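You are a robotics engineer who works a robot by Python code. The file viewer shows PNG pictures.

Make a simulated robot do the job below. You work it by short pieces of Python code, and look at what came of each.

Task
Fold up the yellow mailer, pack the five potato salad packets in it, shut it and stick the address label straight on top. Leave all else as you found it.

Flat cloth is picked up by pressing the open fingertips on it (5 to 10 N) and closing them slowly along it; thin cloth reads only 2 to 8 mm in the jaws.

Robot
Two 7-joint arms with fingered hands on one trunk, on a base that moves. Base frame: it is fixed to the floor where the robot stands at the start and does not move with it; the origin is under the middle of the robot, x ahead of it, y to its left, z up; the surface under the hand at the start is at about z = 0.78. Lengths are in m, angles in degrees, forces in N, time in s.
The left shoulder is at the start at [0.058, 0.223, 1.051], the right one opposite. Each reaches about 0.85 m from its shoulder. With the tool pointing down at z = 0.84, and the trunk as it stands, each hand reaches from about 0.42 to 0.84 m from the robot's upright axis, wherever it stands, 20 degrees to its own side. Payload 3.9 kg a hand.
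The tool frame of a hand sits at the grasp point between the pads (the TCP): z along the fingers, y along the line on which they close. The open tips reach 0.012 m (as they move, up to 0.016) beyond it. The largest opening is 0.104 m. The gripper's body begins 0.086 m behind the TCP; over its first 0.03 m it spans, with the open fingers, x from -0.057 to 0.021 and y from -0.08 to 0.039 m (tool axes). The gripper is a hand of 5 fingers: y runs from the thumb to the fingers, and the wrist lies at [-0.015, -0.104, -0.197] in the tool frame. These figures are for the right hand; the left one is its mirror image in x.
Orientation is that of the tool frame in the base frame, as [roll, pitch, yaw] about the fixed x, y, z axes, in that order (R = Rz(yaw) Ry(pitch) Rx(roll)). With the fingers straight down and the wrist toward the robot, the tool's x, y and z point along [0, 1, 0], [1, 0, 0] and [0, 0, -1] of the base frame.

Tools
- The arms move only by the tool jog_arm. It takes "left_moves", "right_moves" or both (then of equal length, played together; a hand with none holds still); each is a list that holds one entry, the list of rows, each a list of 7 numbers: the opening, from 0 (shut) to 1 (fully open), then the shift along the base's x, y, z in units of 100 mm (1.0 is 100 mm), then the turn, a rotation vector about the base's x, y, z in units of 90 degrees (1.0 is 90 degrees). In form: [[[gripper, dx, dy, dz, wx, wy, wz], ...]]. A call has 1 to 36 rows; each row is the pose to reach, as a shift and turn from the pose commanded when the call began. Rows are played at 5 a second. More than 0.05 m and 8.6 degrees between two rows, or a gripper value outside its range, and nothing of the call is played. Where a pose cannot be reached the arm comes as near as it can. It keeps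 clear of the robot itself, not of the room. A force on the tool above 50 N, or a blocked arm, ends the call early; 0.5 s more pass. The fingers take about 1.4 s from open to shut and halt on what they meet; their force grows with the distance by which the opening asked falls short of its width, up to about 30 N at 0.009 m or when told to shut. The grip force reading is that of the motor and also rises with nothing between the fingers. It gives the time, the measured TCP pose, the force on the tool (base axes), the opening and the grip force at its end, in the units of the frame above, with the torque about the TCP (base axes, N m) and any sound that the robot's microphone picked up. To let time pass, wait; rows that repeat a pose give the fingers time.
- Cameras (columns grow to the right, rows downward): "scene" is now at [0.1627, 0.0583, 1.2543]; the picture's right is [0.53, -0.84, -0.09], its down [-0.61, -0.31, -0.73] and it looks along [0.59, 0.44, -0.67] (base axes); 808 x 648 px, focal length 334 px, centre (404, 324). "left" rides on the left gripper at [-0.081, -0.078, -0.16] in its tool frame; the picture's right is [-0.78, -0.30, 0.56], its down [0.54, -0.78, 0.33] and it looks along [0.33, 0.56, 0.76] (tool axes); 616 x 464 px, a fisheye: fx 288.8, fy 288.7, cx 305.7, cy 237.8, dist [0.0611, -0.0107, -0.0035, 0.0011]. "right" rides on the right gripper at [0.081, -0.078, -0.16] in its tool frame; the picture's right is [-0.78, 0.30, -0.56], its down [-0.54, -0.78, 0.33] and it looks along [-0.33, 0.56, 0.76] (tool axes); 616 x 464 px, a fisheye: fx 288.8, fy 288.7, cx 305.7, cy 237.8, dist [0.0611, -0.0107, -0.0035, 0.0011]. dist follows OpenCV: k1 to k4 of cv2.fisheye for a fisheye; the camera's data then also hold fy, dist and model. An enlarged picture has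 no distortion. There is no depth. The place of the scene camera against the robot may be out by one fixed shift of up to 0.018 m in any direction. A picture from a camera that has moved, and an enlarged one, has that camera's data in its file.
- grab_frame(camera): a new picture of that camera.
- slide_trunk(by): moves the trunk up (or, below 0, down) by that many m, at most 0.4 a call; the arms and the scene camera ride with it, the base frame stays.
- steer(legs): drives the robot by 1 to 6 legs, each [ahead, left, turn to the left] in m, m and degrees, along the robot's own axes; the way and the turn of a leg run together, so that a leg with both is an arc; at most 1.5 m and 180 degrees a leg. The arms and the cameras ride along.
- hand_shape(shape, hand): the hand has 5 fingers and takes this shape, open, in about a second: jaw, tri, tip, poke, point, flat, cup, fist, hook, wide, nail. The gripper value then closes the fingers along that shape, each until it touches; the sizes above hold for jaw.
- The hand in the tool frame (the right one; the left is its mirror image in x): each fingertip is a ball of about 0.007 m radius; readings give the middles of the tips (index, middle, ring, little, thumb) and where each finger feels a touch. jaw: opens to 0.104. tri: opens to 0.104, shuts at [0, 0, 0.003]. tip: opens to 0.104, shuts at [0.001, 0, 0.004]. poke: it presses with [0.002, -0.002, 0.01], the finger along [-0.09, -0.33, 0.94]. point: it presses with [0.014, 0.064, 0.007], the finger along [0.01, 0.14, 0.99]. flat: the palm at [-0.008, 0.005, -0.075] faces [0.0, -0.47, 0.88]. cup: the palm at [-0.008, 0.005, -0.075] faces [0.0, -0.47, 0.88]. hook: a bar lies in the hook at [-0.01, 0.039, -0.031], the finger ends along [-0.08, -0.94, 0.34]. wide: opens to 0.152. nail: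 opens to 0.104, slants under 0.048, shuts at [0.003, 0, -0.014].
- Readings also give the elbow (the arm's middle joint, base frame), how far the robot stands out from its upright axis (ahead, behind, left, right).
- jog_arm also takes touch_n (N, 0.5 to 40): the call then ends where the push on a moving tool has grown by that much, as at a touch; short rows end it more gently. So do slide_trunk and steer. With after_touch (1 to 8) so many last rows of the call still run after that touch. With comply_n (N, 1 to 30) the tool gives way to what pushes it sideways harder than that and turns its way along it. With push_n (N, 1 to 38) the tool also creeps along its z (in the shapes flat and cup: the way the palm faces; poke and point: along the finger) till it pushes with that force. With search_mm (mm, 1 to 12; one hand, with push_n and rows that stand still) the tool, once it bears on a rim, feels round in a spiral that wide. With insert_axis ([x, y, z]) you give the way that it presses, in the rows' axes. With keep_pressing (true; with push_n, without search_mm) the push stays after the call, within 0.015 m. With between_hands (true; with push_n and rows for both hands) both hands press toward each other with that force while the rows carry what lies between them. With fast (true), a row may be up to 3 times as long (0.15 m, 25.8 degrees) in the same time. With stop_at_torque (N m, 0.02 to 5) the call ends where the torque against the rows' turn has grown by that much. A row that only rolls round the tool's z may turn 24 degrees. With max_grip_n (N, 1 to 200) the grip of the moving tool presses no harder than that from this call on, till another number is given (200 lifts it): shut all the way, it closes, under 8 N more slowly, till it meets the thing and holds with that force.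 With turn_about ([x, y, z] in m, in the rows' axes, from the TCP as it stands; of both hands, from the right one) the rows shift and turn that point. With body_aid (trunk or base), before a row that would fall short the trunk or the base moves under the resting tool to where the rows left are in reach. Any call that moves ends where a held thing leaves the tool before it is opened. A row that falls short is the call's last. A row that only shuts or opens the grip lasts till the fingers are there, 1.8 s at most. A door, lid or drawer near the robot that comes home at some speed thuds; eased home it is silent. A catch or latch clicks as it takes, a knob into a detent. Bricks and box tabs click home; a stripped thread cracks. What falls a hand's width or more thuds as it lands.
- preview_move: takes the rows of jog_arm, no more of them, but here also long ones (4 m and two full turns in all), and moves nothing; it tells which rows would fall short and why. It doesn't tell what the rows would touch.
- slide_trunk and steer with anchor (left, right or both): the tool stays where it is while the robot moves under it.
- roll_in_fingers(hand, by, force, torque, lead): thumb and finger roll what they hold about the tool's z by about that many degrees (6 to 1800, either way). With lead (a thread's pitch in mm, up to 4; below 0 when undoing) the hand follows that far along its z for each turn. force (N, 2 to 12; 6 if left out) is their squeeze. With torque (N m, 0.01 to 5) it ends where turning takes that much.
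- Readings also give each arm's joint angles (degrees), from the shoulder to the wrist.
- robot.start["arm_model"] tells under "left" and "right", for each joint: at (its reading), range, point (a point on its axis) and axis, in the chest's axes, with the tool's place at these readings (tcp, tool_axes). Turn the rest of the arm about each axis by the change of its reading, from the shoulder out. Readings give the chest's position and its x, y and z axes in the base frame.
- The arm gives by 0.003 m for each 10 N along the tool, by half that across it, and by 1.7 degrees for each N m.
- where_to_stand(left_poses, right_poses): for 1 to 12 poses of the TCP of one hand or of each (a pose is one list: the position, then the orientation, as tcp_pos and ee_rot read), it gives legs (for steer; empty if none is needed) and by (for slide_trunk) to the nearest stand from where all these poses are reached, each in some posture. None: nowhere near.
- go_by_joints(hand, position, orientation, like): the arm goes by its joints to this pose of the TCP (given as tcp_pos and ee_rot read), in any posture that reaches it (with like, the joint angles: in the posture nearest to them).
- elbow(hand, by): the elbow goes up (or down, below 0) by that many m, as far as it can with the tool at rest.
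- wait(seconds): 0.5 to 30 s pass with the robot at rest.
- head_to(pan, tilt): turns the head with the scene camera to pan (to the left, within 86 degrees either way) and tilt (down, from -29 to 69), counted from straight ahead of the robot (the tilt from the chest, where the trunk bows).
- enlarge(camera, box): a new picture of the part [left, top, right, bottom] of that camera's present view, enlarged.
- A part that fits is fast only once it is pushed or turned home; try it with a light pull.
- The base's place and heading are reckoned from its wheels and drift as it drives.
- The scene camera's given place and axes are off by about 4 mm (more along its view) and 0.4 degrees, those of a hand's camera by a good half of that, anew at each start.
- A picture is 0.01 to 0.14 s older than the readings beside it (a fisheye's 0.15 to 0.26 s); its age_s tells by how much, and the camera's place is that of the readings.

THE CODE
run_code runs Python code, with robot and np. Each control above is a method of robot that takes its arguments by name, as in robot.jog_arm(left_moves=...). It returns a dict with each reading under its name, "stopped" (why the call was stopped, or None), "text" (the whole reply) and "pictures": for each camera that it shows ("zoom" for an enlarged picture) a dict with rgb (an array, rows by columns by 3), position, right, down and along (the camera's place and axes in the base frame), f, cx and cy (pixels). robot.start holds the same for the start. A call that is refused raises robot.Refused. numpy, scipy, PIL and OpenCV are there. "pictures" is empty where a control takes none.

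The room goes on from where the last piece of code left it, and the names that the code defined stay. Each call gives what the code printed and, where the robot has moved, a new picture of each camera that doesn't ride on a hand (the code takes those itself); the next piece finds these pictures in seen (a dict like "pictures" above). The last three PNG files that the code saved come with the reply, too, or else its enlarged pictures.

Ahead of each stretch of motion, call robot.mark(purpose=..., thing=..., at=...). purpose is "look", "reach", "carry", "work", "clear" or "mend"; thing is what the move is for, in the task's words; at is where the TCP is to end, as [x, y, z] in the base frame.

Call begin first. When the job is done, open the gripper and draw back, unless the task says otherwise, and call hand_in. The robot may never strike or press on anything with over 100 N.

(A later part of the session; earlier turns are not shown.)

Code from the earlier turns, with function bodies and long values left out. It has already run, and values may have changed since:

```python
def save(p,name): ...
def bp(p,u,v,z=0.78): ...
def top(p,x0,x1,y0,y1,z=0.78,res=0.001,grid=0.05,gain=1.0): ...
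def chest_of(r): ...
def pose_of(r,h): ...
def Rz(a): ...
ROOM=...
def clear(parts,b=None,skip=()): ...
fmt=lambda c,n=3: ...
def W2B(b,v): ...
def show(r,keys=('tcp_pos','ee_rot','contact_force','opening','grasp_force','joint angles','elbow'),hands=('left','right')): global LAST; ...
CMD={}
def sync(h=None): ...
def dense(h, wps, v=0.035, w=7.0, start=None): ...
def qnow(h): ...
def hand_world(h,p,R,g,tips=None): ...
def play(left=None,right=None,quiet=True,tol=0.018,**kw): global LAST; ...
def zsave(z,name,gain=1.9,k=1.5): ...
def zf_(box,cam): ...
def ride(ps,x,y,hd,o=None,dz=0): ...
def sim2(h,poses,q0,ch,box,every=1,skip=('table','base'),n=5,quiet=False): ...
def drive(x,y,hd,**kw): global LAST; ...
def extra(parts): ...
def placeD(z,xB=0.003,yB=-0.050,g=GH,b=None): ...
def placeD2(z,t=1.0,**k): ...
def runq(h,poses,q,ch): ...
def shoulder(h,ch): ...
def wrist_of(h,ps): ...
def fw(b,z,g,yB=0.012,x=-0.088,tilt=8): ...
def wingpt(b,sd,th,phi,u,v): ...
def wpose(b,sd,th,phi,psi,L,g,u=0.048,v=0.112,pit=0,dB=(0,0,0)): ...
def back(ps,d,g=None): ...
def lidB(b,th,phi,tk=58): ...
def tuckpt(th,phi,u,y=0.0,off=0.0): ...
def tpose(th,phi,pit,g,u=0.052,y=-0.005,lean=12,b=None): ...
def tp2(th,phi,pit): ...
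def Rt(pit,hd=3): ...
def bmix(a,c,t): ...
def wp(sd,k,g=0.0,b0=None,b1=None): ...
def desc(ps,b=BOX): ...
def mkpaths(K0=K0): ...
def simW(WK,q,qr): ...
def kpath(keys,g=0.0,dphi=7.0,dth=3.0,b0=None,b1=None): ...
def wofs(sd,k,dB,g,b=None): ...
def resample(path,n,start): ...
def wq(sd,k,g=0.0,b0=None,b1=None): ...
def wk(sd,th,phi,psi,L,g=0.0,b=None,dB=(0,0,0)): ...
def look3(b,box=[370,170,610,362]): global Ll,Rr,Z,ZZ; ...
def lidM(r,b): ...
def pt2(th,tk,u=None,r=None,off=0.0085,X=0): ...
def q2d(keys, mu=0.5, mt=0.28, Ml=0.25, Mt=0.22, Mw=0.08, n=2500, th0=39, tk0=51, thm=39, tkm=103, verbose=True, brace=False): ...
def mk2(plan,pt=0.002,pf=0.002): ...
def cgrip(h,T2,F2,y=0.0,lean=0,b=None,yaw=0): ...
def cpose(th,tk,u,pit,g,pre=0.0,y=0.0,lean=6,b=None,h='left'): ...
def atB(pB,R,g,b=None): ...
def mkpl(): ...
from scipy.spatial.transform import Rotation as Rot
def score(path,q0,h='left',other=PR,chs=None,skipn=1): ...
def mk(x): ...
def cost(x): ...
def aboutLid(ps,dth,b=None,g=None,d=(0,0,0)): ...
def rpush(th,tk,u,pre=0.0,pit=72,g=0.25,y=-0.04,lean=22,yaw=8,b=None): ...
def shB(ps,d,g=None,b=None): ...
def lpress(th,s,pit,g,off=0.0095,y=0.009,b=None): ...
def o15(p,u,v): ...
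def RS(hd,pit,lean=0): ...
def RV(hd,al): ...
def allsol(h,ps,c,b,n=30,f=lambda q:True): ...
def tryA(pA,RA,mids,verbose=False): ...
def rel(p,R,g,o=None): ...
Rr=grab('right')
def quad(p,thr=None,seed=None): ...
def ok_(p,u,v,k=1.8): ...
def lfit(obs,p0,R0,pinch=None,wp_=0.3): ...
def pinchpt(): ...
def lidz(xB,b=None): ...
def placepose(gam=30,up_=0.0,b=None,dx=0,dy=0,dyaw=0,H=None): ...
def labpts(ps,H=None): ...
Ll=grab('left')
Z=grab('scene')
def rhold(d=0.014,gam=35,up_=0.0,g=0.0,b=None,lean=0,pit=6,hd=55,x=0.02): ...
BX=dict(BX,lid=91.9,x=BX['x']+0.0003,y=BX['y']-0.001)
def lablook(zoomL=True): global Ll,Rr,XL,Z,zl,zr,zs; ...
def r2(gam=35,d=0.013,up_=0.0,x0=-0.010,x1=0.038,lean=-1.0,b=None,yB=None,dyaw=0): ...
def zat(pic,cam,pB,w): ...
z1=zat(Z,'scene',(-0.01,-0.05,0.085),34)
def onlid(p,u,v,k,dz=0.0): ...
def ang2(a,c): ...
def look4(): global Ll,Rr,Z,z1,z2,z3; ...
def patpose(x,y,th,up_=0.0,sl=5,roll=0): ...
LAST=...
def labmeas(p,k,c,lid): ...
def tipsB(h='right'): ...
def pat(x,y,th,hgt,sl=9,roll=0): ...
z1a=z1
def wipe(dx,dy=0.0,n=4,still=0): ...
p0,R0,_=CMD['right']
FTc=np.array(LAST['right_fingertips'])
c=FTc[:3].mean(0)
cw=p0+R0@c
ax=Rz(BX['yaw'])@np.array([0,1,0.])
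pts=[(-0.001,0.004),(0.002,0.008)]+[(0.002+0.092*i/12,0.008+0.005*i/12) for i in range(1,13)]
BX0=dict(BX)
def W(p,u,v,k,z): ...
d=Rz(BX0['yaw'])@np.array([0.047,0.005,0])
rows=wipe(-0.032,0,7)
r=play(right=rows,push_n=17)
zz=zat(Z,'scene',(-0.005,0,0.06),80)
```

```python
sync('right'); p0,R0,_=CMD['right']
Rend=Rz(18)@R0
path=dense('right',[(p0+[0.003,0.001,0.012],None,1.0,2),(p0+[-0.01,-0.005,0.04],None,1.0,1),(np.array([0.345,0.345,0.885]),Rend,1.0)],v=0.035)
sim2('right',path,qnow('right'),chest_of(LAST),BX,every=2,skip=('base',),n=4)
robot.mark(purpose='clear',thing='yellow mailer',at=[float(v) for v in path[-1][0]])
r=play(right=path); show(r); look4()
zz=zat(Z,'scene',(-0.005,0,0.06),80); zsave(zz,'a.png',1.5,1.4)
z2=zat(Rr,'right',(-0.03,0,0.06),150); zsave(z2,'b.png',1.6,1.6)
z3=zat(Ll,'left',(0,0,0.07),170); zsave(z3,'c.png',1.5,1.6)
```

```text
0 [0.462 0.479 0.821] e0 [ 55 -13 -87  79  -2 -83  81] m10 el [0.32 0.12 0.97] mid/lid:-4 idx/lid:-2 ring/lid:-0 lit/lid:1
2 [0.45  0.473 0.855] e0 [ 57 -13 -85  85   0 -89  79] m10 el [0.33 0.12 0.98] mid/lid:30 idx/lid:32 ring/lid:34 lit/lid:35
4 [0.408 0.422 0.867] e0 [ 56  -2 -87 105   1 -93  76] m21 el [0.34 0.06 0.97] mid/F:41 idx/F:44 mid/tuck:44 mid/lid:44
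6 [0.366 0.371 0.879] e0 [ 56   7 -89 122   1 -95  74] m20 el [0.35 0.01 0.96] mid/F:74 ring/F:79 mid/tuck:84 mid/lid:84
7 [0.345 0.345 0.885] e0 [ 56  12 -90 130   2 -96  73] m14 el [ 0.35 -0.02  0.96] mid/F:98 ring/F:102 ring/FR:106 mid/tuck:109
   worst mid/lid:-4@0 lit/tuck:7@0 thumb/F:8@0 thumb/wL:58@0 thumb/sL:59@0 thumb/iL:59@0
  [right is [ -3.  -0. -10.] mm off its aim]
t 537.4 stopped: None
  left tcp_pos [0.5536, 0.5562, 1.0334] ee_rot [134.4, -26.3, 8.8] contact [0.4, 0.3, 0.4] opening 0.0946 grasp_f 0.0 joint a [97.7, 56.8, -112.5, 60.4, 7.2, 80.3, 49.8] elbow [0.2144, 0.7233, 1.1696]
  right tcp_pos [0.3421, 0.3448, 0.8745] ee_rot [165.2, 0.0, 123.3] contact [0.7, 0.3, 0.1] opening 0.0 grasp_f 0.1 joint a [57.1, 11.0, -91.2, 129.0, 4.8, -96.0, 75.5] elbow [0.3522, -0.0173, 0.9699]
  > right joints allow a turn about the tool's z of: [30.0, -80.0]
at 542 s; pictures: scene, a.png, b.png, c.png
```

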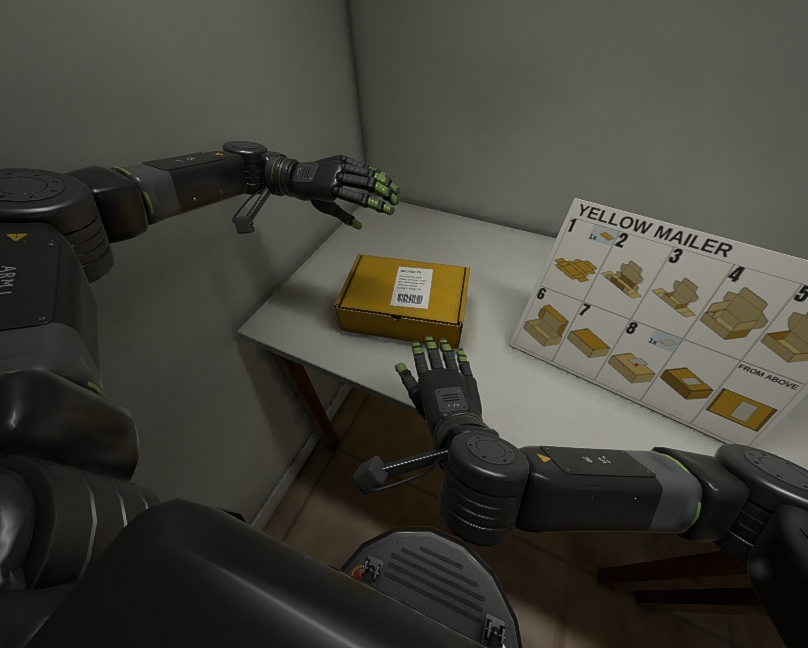

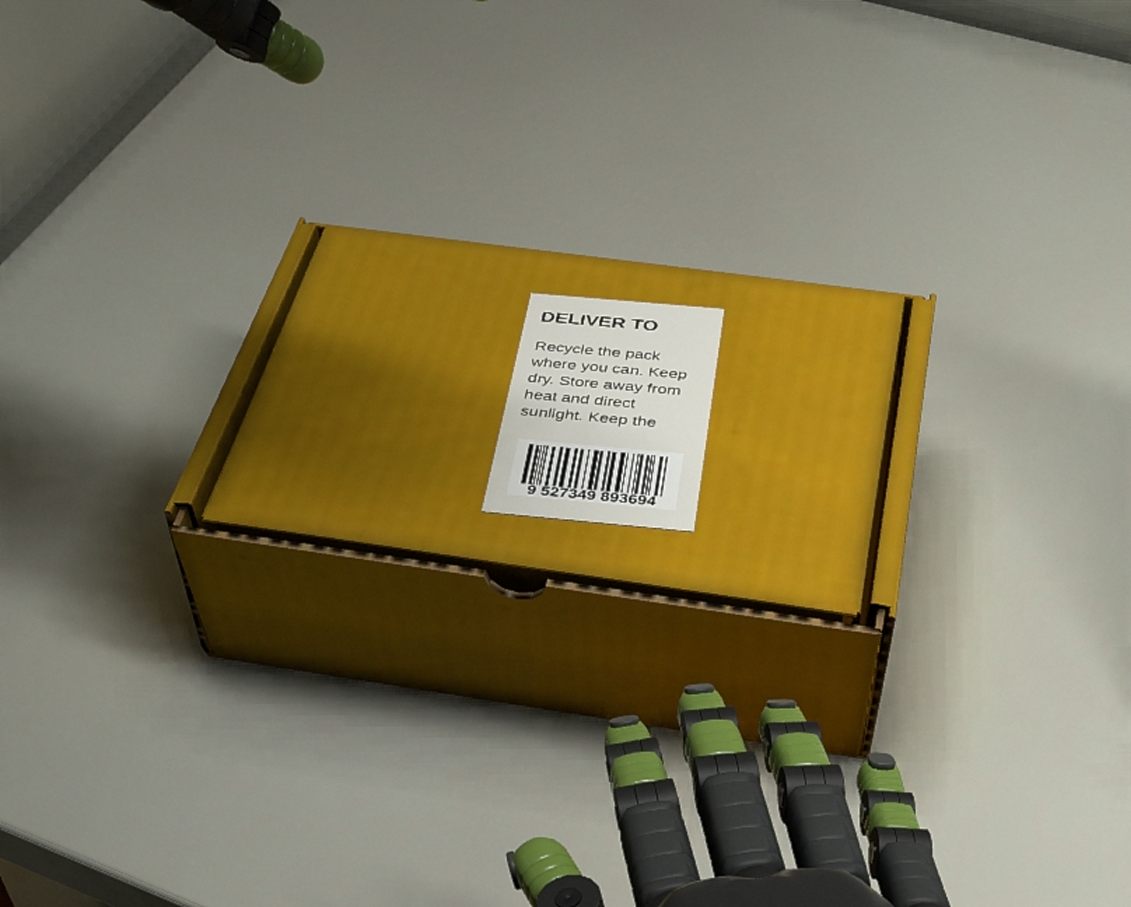

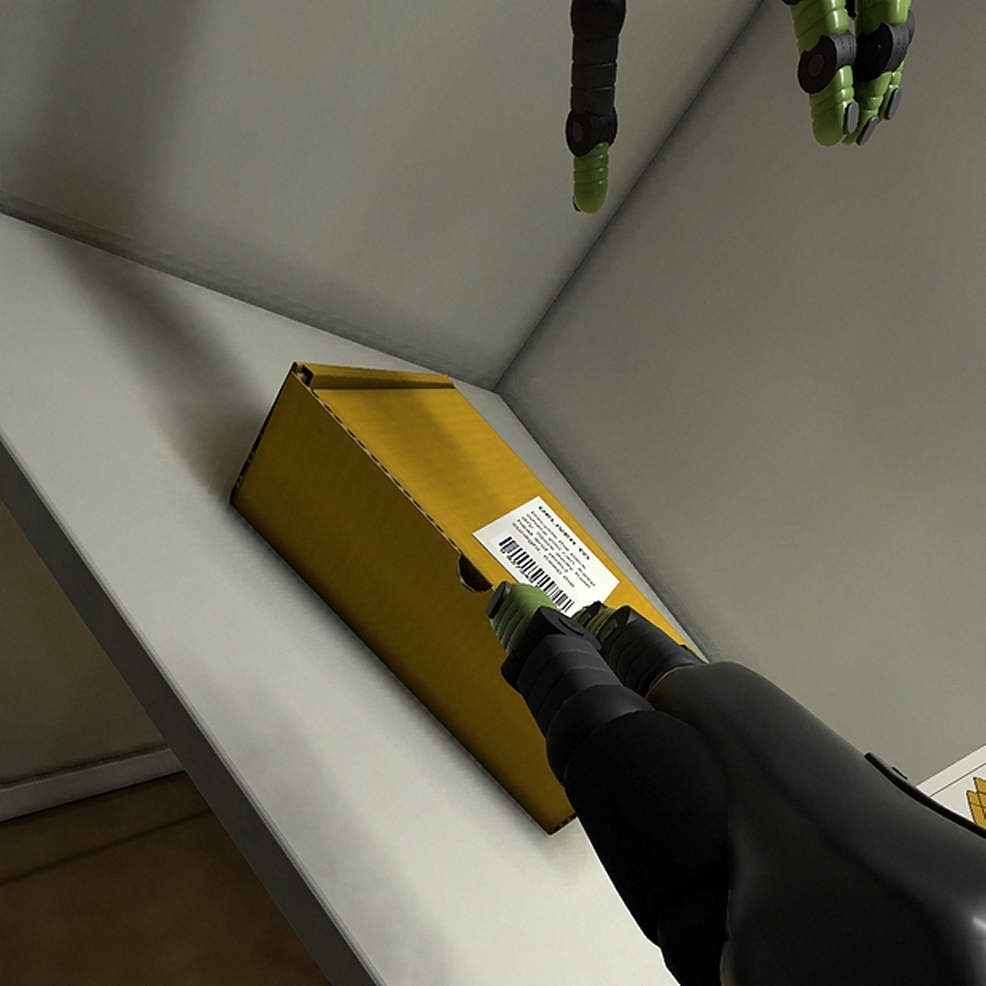

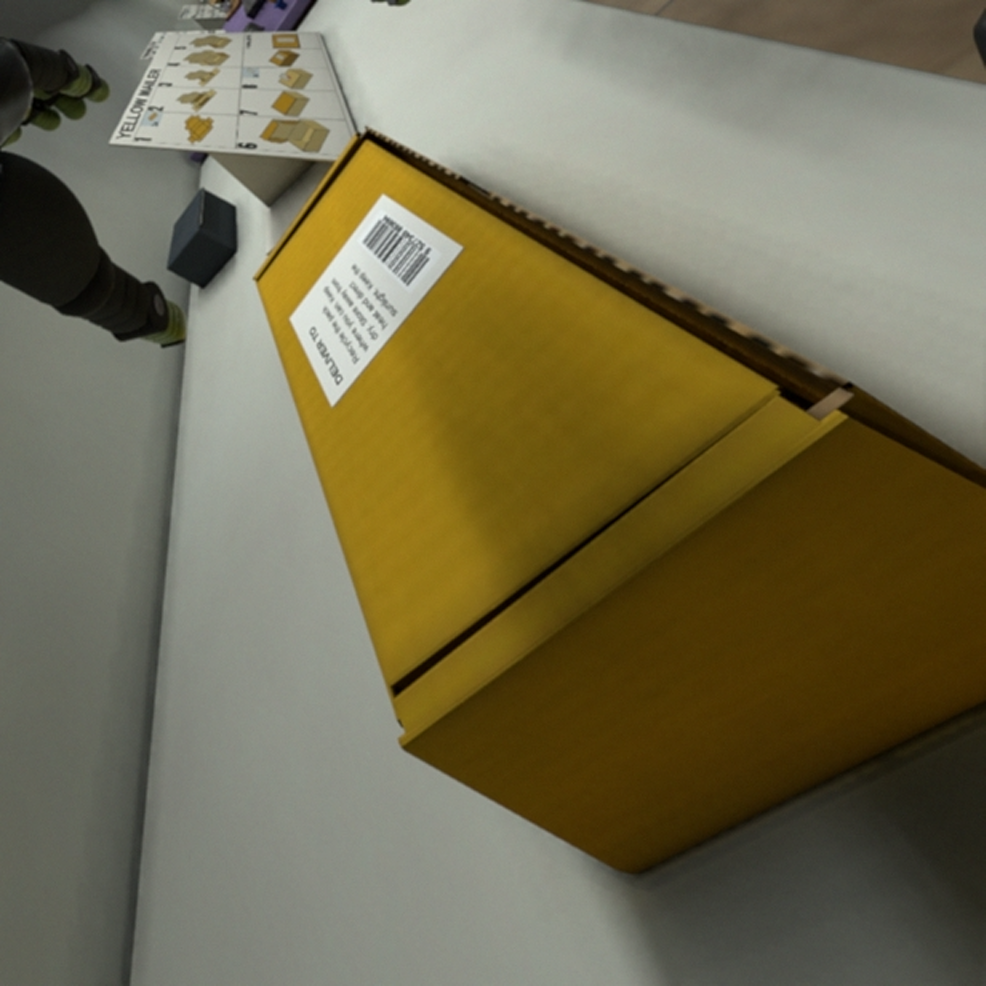

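```python
C=labmeas(zz,1.4,[(531,293),(724,309),(693,531),(482,511)],{'right':[(857,616),(904,297)],'front':[(857,616),(204,519)],'back':[(904,296),(325,227)]})
zc=zf_([640,340,790,450],'scene'); zsave(zc,'b.png',1.4,1.3)
save(top(zz,0.47,0.70,0.34,0.67,z=0.863,res=0.0003,grid=0,gain=1.5),'a.png')
print(fmt(clear({**hand_world('left',*pose_of(LAST,'left'),1.0)},BX,('table','wall','card')),2),fmt(clear({**hand_world('right',*pose_of(LAST,'right'),1.0)},BX,('table','wall','card')),2))
```

```text
[[0.0578, 0.0266], [0.0618, -0.0494], [-0.0515, -0.0555], [-0.0556, 0.0202]] centre [ 0.0032 -0.0145  0.0803]
 left edge 3.24 right edge 3.06 far 3.02 near 3.13 size [0.1137 0.1135 0.0761 0.0757]
 lid right [[-0.0784, -0.1162], [0.081, -0.1173]] -0.39
 lid front [[-0.0784, -0.1162], [-0.0765, 0.1178]] -0.47
 lid back [[0.0816, -0.1173], [0.0822, 0.1179]] -0.15
thumb/lid:122 thumb/sL:123 mid/F:90 ring/F:94
at 544 s; pictures: b.png, a.png
```

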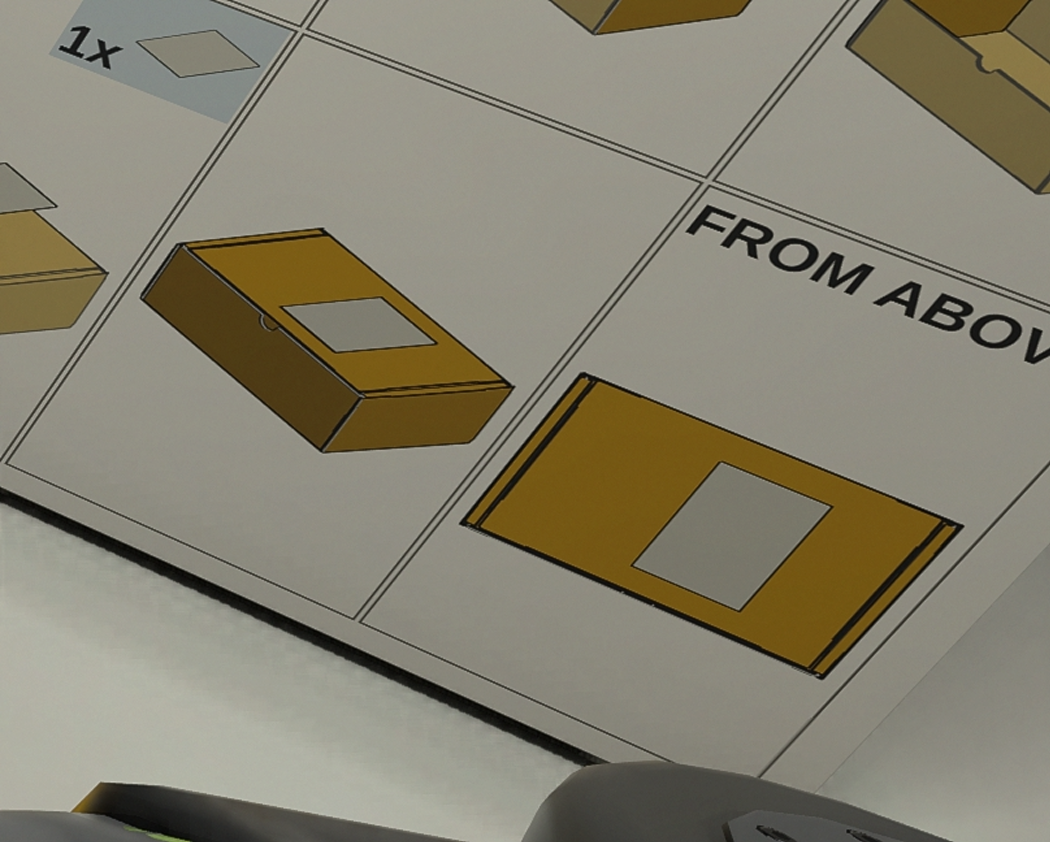

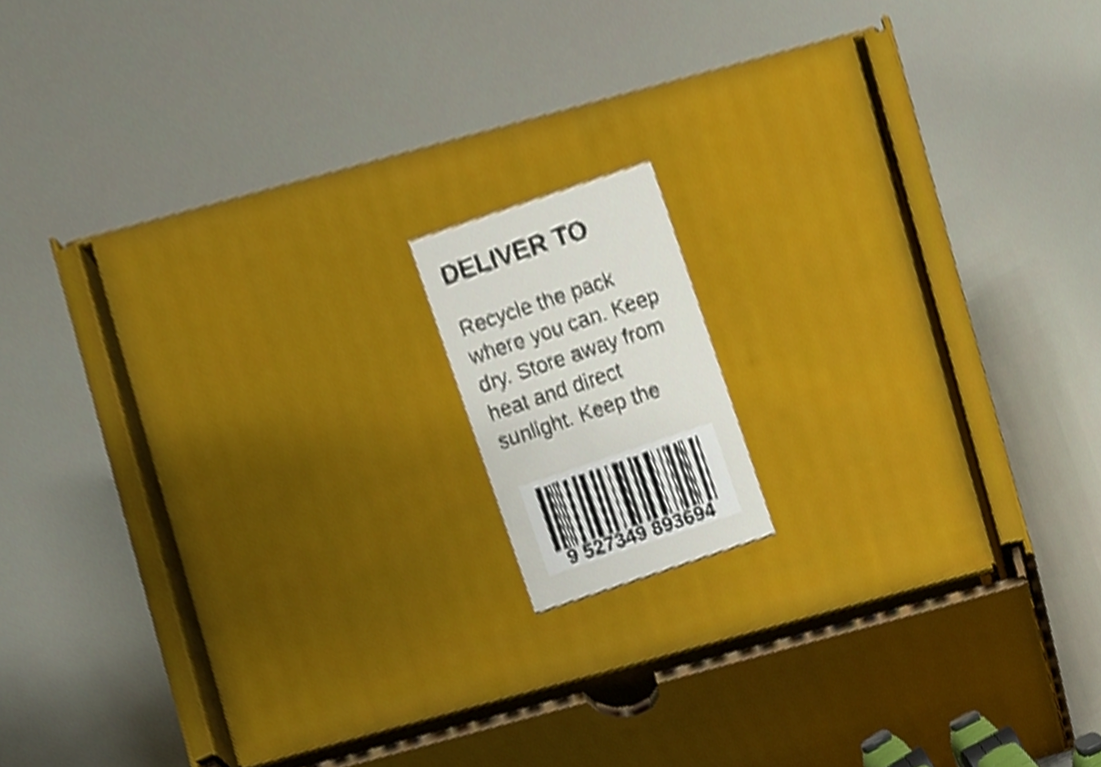

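Request:
hand_in()

```text
Handed in.
```

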